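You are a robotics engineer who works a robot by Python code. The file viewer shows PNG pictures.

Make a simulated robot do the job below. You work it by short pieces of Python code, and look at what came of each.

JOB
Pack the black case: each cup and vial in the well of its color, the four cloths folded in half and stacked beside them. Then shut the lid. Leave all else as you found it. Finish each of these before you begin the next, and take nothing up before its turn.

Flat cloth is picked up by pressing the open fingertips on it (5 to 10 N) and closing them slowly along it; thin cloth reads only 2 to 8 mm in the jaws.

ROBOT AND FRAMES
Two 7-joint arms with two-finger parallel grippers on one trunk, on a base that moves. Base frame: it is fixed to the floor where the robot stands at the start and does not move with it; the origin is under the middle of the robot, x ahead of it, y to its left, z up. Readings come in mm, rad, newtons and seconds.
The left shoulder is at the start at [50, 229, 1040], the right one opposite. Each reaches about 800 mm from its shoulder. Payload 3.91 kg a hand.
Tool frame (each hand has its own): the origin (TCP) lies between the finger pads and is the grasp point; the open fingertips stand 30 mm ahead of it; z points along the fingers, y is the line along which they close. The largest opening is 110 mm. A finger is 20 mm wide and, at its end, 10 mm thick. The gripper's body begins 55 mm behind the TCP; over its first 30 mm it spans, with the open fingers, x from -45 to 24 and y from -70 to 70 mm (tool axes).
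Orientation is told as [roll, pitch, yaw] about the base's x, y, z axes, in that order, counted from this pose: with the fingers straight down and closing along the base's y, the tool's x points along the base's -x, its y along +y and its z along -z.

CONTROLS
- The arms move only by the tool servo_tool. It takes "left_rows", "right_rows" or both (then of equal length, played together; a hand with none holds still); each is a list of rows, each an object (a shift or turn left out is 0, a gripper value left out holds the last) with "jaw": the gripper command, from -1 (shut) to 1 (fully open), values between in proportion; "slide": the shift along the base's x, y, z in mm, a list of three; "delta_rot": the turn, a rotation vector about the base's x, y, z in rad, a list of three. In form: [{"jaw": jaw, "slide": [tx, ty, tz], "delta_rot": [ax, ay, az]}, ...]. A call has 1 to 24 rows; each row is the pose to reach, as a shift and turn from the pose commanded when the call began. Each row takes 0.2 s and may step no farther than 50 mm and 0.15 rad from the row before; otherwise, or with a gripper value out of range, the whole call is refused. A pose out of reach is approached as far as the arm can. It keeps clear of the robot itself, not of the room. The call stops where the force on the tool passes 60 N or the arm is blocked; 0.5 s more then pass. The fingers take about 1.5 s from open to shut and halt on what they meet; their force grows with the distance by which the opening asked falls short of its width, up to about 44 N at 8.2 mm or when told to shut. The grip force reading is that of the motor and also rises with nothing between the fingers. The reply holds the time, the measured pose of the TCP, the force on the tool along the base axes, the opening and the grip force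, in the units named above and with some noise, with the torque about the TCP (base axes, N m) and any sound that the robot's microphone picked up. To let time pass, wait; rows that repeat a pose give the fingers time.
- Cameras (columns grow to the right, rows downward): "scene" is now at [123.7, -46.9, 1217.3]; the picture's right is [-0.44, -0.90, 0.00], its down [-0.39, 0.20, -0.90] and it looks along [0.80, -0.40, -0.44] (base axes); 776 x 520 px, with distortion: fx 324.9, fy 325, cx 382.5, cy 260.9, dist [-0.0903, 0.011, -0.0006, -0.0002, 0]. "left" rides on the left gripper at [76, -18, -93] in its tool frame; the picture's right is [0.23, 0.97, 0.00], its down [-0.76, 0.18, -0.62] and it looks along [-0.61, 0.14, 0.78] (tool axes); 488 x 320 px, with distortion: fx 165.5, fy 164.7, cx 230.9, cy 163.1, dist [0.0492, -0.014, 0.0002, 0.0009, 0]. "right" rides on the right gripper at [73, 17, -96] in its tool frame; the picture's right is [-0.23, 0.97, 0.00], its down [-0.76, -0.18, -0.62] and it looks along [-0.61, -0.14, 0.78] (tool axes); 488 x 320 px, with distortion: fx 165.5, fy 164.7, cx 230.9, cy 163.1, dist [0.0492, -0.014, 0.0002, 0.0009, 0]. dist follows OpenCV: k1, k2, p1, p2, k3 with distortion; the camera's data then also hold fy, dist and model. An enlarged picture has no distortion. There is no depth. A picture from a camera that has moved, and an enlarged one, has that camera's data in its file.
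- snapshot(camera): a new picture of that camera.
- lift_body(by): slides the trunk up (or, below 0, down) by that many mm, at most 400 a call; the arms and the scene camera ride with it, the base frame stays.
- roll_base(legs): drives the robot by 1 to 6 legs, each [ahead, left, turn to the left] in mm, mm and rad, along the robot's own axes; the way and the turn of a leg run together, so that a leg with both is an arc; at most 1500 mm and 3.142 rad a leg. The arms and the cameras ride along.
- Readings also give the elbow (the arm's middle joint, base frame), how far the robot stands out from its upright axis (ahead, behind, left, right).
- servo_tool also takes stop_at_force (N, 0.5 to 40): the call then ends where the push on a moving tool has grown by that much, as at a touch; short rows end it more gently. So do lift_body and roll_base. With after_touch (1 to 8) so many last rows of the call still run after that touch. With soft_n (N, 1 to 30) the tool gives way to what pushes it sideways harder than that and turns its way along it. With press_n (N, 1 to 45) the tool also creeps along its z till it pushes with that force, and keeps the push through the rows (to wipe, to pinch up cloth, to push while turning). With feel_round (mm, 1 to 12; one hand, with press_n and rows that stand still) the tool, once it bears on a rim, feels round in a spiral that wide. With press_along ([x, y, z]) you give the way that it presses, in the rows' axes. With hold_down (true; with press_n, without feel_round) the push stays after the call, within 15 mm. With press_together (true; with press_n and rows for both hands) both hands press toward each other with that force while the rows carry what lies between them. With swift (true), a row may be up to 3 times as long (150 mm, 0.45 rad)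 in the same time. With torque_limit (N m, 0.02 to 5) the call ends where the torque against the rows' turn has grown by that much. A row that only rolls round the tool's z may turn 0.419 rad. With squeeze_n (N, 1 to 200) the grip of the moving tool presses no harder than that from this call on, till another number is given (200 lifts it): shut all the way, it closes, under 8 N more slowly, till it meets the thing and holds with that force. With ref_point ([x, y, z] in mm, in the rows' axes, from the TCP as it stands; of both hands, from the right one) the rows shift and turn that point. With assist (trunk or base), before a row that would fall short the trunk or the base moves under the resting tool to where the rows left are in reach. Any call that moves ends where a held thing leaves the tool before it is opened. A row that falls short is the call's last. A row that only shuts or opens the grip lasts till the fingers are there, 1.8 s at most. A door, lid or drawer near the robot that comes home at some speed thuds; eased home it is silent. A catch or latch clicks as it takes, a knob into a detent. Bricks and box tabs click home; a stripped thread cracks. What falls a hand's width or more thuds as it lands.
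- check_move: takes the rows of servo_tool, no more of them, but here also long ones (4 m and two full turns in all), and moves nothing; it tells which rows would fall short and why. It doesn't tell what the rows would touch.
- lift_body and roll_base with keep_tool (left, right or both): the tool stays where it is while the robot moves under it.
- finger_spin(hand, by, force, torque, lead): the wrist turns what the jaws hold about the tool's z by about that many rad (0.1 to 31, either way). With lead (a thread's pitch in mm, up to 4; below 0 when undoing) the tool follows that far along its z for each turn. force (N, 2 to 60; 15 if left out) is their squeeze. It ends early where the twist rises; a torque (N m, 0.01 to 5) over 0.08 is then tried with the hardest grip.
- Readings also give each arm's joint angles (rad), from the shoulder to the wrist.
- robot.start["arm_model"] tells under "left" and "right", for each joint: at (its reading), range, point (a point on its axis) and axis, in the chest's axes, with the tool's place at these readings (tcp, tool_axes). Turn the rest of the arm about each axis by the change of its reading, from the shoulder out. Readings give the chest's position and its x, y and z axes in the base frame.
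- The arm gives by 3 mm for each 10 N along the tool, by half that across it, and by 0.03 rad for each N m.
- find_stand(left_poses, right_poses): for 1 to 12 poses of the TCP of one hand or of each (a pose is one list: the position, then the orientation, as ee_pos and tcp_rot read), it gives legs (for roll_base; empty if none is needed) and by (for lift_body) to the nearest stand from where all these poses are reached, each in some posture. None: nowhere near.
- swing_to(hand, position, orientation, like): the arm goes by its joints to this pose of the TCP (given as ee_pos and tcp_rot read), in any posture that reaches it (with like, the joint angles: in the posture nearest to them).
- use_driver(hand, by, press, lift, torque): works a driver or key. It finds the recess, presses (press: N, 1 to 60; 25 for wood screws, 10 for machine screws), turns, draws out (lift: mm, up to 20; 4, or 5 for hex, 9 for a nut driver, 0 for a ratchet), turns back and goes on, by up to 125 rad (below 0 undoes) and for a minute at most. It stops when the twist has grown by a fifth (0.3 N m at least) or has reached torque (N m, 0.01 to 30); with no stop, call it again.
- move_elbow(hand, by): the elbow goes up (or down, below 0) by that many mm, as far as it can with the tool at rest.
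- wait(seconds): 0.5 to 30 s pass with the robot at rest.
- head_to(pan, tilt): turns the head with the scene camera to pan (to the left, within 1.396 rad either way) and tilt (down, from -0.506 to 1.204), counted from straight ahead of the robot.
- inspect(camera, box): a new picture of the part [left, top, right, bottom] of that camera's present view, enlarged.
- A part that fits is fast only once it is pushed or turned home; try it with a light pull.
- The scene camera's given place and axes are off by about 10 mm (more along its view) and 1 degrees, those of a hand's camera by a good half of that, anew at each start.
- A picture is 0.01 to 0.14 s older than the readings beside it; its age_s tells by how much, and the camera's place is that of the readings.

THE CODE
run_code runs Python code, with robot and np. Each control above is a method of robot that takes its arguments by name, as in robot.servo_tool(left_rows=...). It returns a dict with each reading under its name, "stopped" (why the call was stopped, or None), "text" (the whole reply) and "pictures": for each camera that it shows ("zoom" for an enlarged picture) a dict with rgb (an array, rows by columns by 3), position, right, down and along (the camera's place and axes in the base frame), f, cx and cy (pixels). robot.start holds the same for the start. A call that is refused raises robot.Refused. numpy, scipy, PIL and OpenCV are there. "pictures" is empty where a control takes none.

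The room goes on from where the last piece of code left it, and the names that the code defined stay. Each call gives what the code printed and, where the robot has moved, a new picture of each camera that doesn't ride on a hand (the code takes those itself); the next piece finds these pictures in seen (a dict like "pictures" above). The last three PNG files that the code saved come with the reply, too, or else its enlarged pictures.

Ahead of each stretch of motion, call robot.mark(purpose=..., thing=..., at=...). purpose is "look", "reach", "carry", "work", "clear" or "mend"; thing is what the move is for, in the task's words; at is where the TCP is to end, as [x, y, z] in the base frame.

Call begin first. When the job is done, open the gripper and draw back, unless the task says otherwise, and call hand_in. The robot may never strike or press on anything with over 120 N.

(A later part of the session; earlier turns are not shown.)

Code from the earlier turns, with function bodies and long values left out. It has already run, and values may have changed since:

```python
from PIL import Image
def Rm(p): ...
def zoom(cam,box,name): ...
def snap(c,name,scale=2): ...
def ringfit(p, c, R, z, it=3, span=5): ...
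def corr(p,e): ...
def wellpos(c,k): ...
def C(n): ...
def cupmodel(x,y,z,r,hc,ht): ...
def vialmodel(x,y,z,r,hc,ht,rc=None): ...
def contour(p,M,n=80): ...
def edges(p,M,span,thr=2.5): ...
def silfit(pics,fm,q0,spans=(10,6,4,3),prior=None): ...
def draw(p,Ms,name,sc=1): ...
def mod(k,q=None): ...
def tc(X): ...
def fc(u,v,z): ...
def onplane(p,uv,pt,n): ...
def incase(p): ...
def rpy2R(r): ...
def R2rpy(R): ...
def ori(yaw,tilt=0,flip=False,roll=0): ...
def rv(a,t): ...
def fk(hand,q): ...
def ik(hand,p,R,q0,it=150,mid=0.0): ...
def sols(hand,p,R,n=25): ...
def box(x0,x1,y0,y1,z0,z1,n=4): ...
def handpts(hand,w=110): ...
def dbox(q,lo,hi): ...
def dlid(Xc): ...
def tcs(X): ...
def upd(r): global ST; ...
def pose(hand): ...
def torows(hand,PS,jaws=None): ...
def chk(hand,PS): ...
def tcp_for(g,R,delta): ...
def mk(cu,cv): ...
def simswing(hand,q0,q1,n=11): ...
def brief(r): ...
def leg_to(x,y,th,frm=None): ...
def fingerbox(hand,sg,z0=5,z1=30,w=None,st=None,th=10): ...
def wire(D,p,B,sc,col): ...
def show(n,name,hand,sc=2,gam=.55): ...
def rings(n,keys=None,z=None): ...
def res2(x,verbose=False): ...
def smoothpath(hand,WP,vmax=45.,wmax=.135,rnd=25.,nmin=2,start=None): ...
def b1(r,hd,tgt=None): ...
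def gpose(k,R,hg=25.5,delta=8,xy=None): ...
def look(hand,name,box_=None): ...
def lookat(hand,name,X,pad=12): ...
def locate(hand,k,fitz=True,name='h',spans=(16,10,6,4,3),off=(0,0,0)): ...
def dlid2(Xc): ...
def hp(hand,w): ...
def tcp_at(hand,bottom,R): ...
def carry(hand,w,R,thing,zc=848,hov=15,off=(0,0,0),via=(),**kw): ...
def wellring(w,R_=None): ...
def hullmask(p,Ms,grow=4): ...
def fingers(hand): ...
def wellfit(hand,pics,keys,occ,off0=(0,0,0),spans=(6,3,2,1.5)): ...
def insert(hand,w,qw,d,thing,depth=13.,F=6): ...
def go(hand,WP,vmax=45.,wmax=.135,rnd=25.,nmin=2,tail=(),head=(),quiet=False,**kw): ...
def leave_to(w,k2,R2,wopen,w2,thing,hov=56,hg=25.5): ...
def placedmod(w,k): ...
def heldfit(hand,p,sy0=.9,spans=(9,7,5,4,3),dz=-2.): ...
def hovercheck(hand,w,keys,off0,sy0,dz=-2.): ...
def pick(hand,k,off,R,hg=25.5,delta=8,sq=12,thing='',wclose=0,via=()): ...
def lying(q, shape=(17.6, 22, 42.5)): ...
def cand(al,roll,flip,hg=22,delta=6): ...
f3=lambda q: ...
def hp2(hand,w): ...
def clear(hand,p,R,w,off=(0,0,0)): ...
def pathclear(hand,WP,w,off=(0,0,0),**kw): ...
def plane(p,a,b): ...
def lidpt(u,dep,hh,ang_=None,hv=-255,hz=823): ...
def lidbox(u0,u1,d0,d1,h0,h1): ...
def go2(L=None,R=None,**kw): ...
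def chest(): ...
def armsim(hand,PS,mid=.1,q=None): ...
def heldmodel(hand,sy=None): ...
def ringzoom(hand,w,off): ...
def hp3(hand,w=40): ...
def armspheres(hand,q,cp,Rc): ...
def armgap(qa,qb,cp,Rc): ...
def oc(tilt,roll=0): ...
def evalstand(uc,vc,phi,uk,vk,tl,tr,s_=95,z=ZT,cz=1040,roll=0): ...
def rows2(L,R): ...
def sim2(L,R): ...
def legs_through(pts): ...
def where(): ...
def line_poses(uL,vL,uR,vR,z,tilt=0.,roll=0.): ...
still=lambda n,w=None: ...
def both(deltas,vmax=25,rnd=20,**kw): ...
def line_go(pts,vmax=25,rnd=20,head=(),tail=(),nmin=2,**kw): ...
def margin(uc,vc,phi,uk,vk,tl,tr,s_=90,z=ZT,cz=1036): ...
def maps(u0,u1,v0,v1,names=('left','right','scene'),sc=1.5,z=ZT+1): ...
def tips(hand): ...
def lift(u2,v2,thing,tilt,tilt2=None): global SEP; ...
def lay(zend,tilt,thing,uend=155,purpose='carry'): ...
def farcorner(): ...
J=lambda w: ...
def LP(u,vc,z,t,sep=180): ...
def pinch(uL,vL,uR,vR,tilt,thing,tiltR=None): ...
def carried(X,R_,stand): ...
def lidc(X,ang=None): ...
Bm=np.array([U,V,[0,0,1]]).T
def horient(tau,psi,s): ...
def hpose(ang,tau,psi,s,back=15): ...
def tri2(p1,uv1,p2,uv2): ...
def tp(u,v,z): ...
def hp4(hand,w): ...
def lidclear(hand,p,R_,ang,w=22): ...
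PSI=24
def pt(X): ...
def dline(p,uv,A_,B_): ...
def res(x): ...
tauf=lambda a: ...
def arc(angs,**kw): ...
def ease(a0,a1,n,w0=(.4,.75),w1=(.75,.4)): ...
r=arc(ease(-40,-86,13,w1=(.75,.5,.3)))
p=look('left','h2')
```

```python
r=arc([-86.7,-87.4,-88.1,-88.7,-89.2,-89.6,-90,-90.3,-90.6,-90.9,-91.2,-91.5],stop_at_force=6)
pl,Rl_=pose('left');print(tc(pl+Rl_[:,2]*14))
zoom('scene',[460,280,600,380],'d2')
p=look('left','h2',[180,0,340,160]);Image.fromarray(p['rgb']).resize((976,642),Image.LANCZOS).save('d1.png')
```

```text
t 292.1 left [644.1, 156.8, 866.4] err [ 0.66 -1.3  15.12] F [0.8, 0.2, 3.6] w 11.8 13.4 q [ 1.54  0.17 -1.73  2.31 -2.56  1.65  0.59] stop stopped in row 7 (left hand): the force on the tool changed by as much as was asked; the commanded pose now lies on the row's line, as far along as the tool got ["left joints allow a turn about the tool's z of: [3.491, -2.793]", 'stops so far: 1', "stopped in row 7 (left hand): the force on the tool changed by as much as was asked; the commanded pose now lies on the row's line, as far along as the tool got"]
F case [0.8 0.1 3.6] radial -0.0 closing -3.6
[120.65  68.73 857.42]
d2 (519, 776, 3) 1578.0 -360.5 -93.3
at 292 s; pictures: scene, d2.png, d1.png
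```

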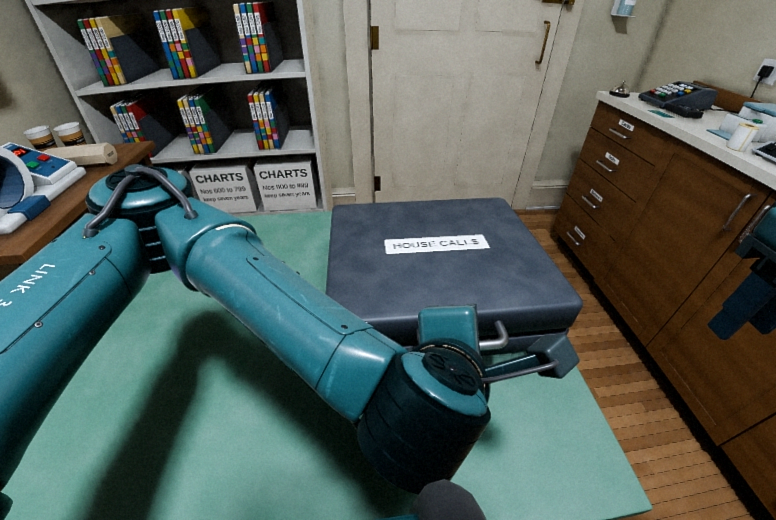

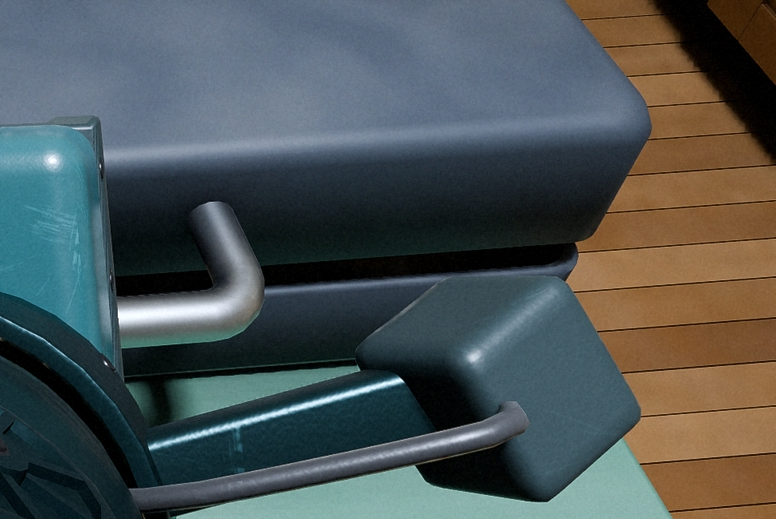

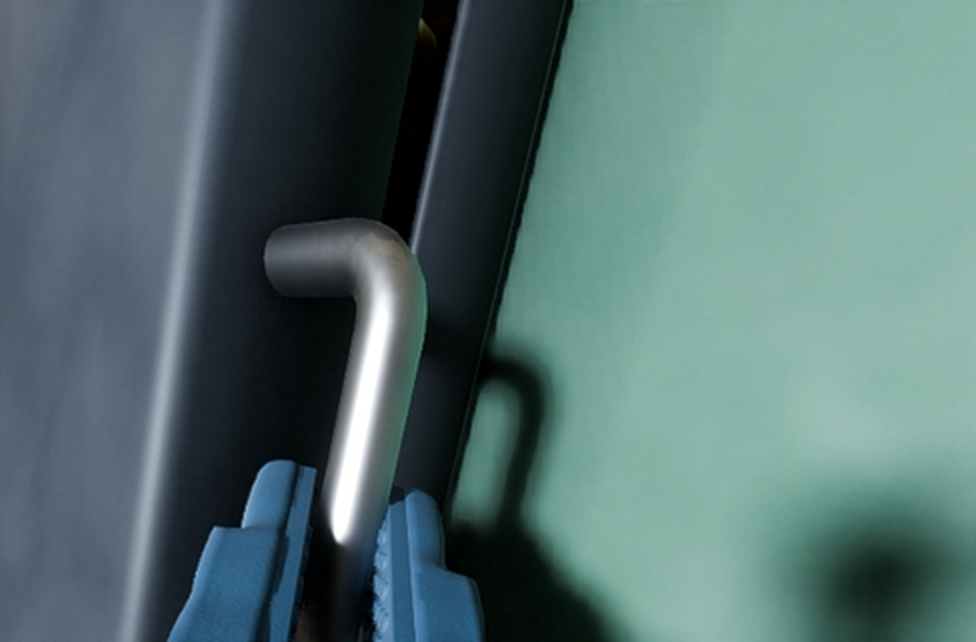

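```python
nv=fc(0,1,0)-fc(0,0,0)
for uv in((403,110),(438,110),(548,110)): print(tc(onplane(p,(uv[0]/2,uv[1]/2),fc(0,41,0),nv)).round(1))
q=look('left','h3',[215,0,285,110]);Image.fromarray((255*(q['rgb']/255.)**.45).astype('u1')).resize((976,642),Image.LANCZOS).save('d1.png')
q=look('right','h4');Image.fromarray(q['rgb']).resize((976,642),Image.LANCZOS).save('d2.png')
q=look('scene','h5',[310,190,400,340]);Image.fromarray(q['rgb']).save('d3.png')
```

```text
[ 35.1  41.  834. ]
[ 30.   41.  823.8]
[ 10.   41.  783.6]
at 292 s; pictures: d1.png, d2.png, d3.png
```

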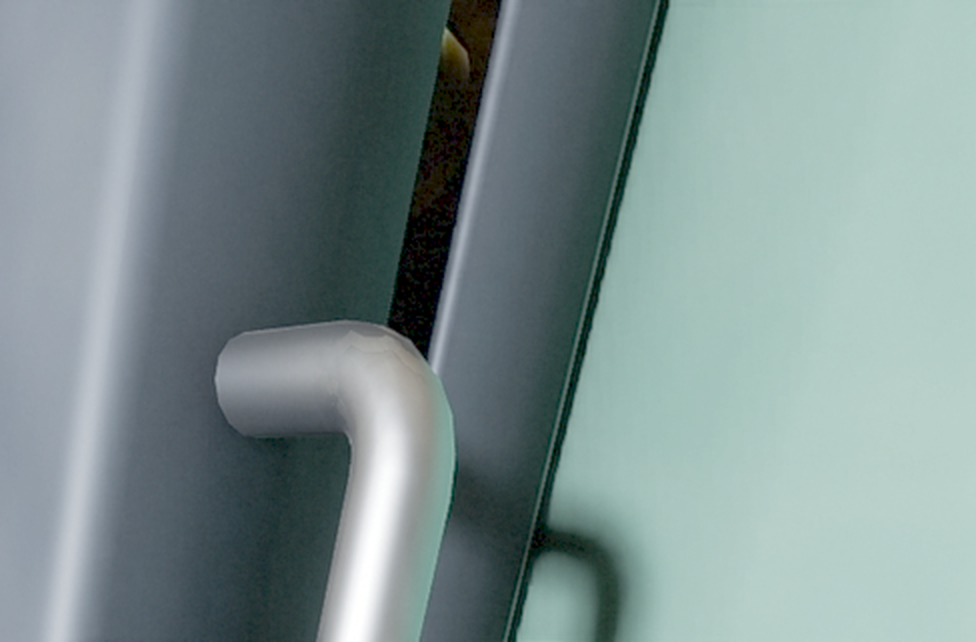

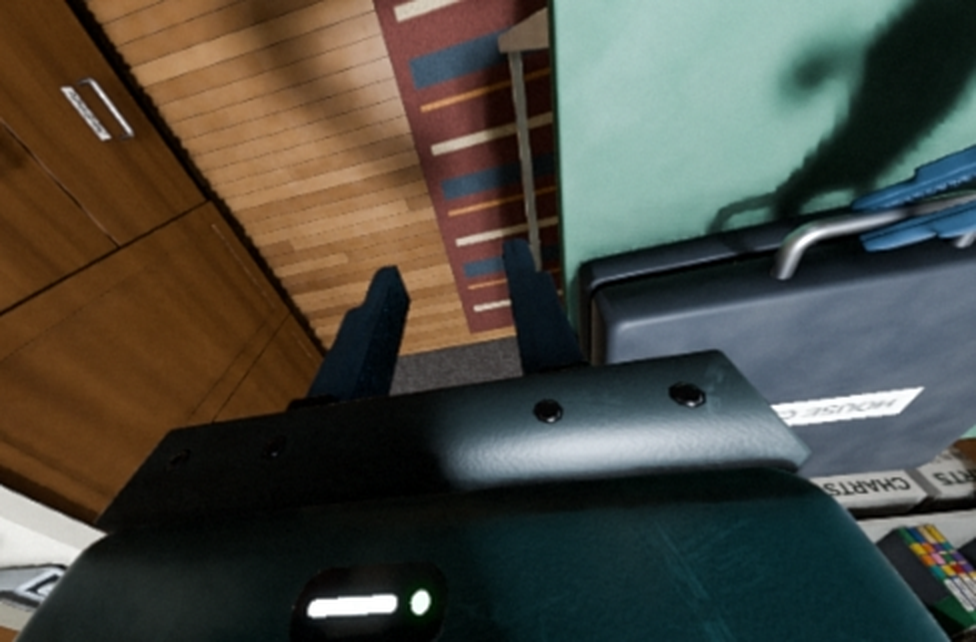

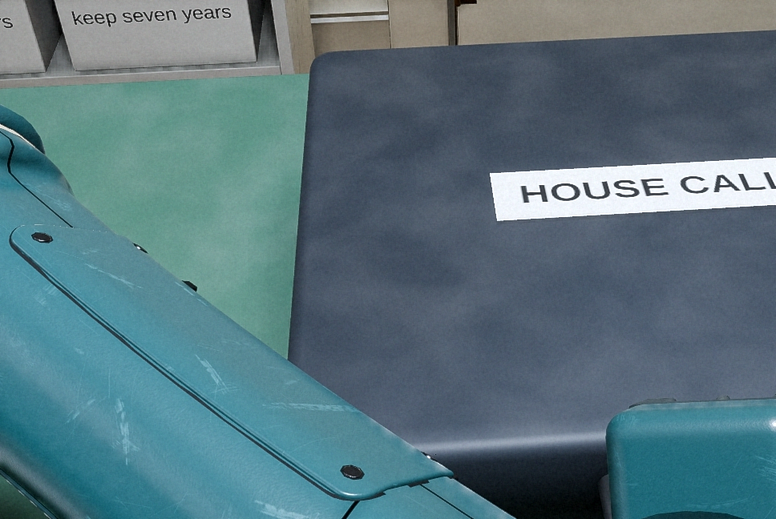

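```python
rows=[{'jaw':-1,'slide':[0,0,-d]} for d in (1.5,3,4.5,6,7.5,9,10.5,12,13,14,15,16)]
r=upd(robot.servo_tool(left_rows=rows,squeeze_n=35,stop_at_force=22));b1(r,'left')
pl,Rl_=pose('left');print(tc(pl+Rl_[:,2]*14))
zoom('scene',[460,280,600,380],'d2')
p=look('left','h2',[180,0,340,160]);Image.fromarray((255*(p['rgb']/255.)**.6).astype('u1')).resize((976,642),Image.LANCZOS).save('d1.png')
```

```text
t 294.9 left [644.1, 158.1, 854.2]  F [1.3, 3.9, 8.9] w 11.5 34.6 q [ 1.52  0.16 -1.76  2.3  -2.61  1.65  0.6 ] stop None ["left joints allow a turn about the tool's z of: [3.142, -2.793]", 'heard: click', 'stops so far: 1']
[120.84  69.98 845.26]
d2 (519, 776, 3) 1578.0 -360.5 -93.3
at 295 s; pictures: scene, d2.png, d1.png
```

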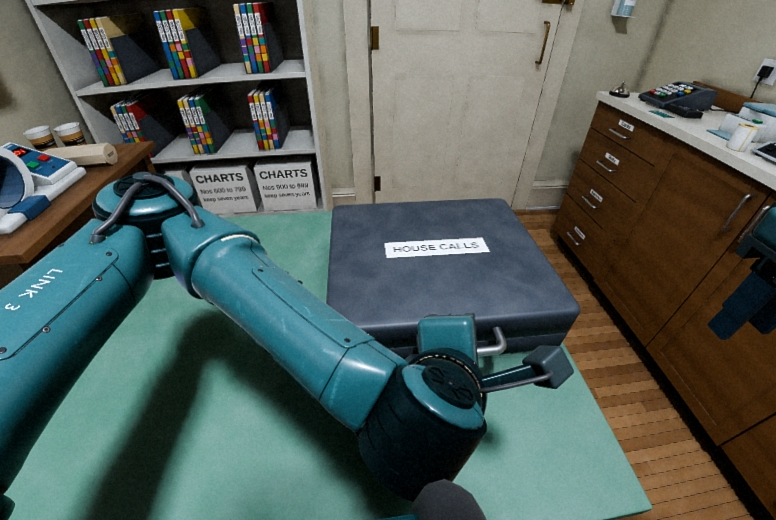

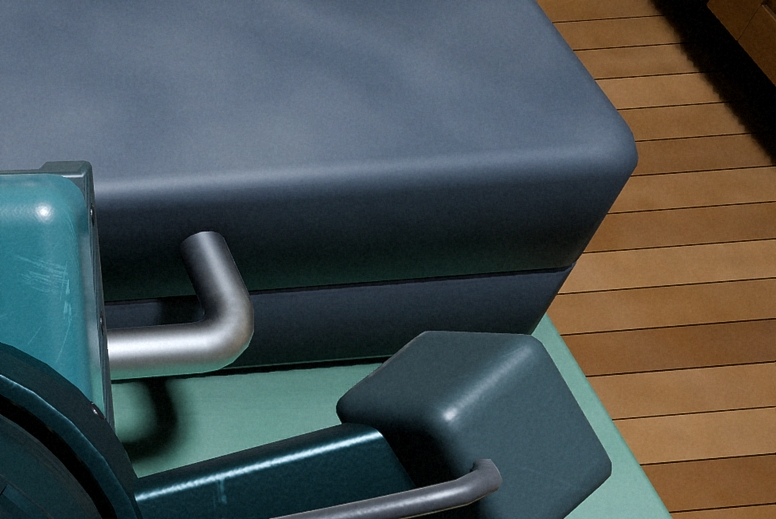

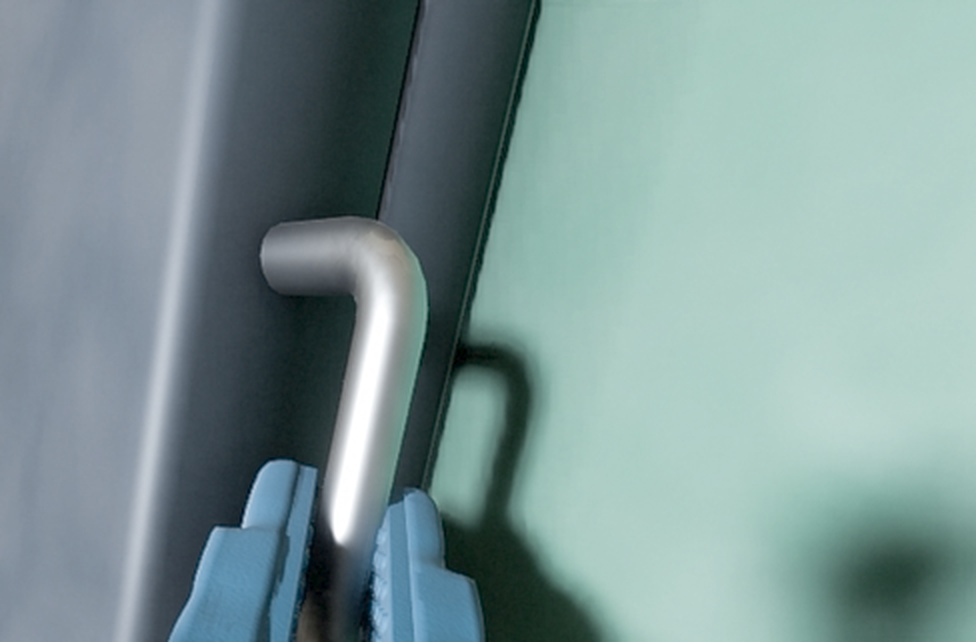

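```python
pl,Rl_=pose('left')
WP=[(pl-Rl_[:,2]*36,Rl_,22),(fc(270,105,960),horient(55,12,-1),60)]
PS,jw=smoothpath('left',WP,28,.1,10)
PS=[(pl,Rl_),(pl,Rl_)]+PS;jw=[None,22/55-1]+jw
rows=torows('left',PS,jw)
up=np.array([0,0,3.]);rows=[dict(x,slide=(np.array(x.get('slide',[0,0,0]))+up).tolist()) for x in rows]
print(rows[:3]); print(robot.check_move(left_rows=rows)['text'][:300]); print(armsim('left',PS,mid=.03)[:,:8].round(2))
```

```text
[{'slide': [0.0, 0.0, 3.0], 'delta_rot': [0.0, 0.0, 0.0]}, {'slide': [0.0, 0.0, 3.0], 'delta_rot': [0.0, 0.0, 0.0], 'jaw': -0.6}, {'slide': [4.162652477130109, 9.529435341794795, 11.62276707007345], 'delta_rot': [-5.71970612951906e-16, 1.309986045081883e-16, 2.850907124683941e-17], 'jaw': -0.6}]
left hand would fall short: row 7, 8, 9, 10, 11 (row 7: joint 4 at its end (1 is at the shoulder); short by 12.0 mm and 0.017 rad; the last pose is in reach with the trunk moved by -50.0 mm; with assist the robot looks for a place from which the rows are in reach)
[[ 1.66  0.13 -1.86  2.3  -2.54  1.57  0.72  0.01]
 [ 1.72  0.11 -1.89  2.3  -2.52  1.53  0.77  0.01]
 [ 1.77  0.1  -1.89  2.34 -2.47  1.54  0.82  0.01]
 [ 1.85  0.09 -1.87  2.4  -2.39  1.55  0.87  0.02]
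 [ 1.92  0.15 -1.84  2.46 -2.29  1.53  0.88  0.03]
 [ 2.02  0.21 -1.83  2.48 -2.17  1.47  0.88  6.11]
 [ 2.05  0.29 -1.78  2.48 -2.07  1.46  0.83 19.33]
 [ 2.08  0.39 -1.72  2.48 -1.96  1.47  0.76 29.45]
 [ 2.1   0.48 -1.66  2.48 -1.84  1.48  0.68 36.12]
 [ 2.11  0.55 -1.61  2.48 -1.76  1.49  0.62 38.8 ]
 [ 2.11  0.59 -1.58  2.48 -1.71  1.51  0.59 39.43]]
at 295 s; pictures: scene
```

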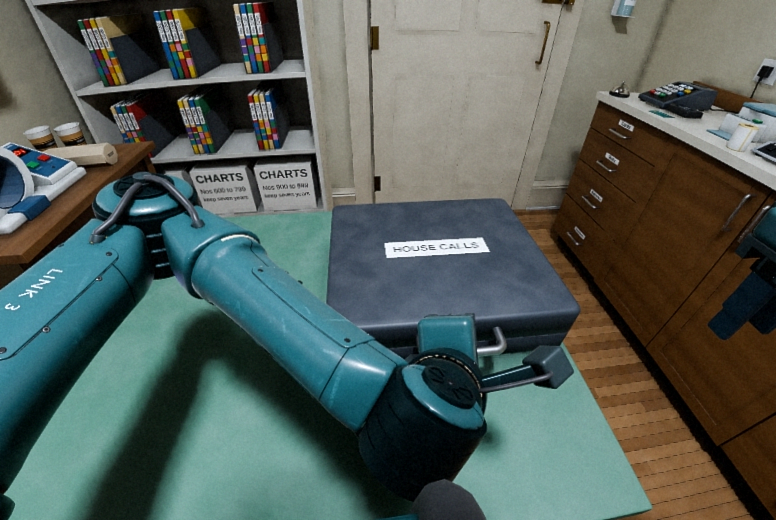

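```python
WP=[(pl-Rl_[:,2]*36,Rl_,22),(fc(250,70,1010),horient(65,14,-1),70)]
PS,jw=smoothpath('left',WP,28,.1,8)
PS=[(pl,Rl_),(pl,Rl_)]+PS;jw=[None,22/55-1]+jw
# keep the jaws narrow till the fingers are out of the handle's loop
jw=[j if (j is None or (pl-p_)@Rl_[:,2]>55) else 22/55-1 for j,(p_,_) in zip(jw,PS)]
rows=torows('left',PS,jw);rows=[dict(x,slide=(np.array(x['slide'])+up).tolist()) for x in rows]
c=robot.check_move(left_rows=rows)['text'];print(c[:300]);print([(Rl_.T@(p_-pl)).round().tolist() for p_,_ in PS[:7]])
if 'fall short' not in c:
    robot.mark(purpose='clear',thing='lid',at=WP[-1][0].tolist())
    r=upd(robot.servo_tool(left_rows=rows));b1(r,'left',WP[-1][0])
    zoom('scene',[300,190,620,400],'d2');snap('left','d1')
```

```text
every row is in reach
[[0.0, 0.0, 0.0], [0.0, 0.0, 0.0], [-0.0, 0.0, -15.0], [-3.0, -4.0, -40.0], [-14.0, -23.0, -57.0], [-25.0, -41.0, -74.0], [-36.0, -60.0, -91.0]]
t 297.8 left [767.3, 166.3, 1008.9] err [-0.26 -0.8  -1.1 ] F [-0.5, 0.1, 0.4] w 70.0 0.0 q [ 1.8   0.59 -1.18  2.32 -1.56  1.72  0.28] stop None ["left joints allow a turn about the tool's z of: [3.142, -2.618]", 'stops so far: 1']
d2 (519, 776, 3) 743.1 192.9 174.3
at 298 s; pictures: scene, d2.png, d1.png
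```

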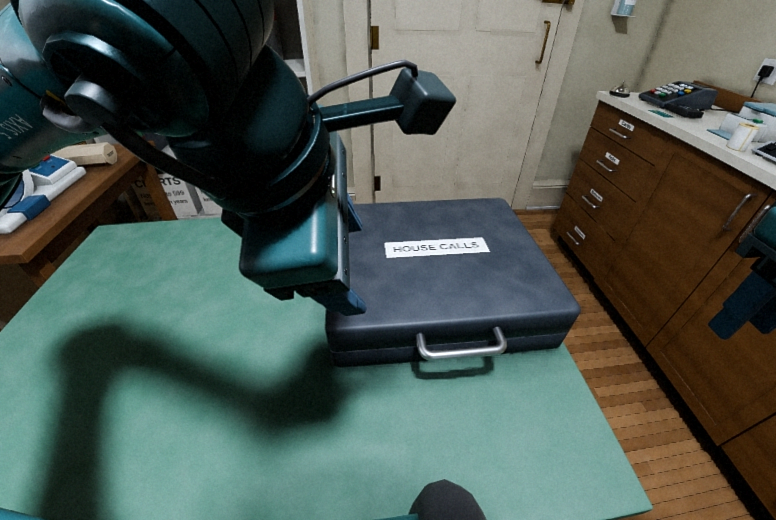

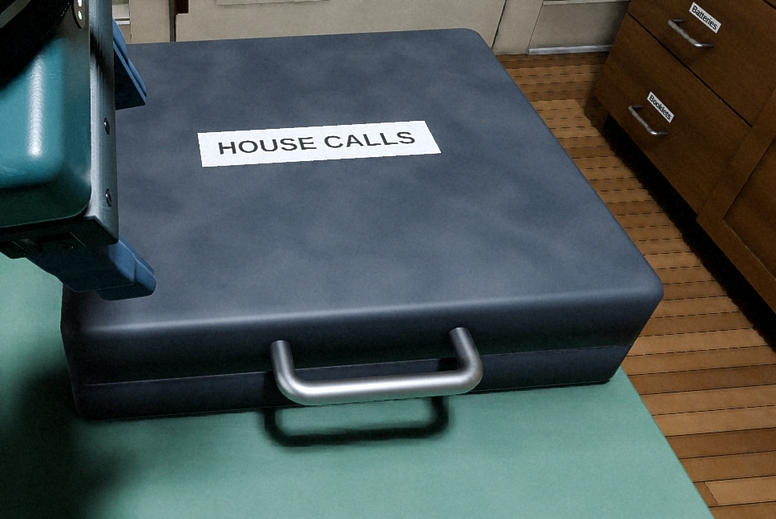

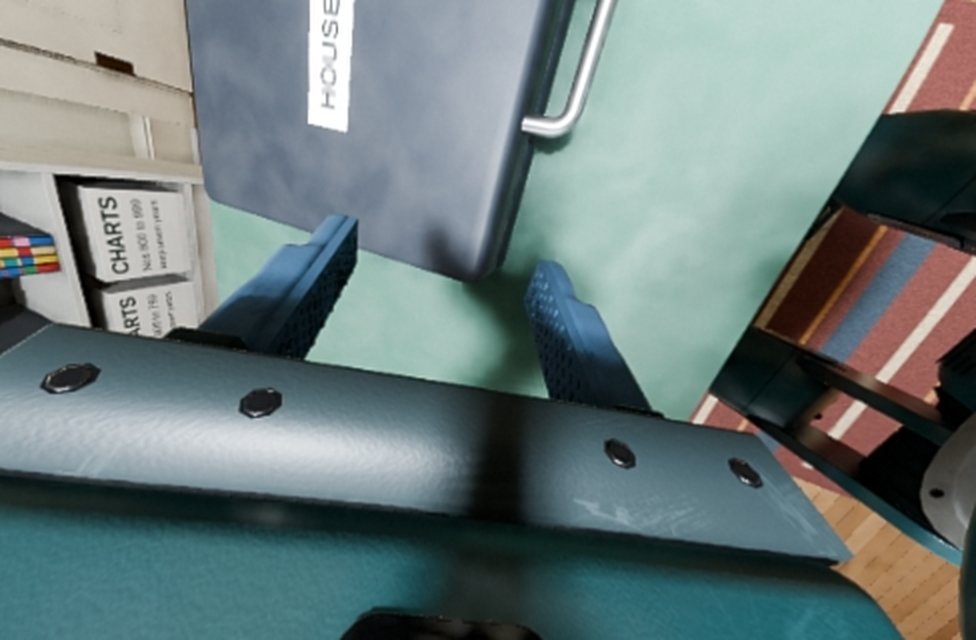

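Request:
hand_in()

```text
Handed in.
```

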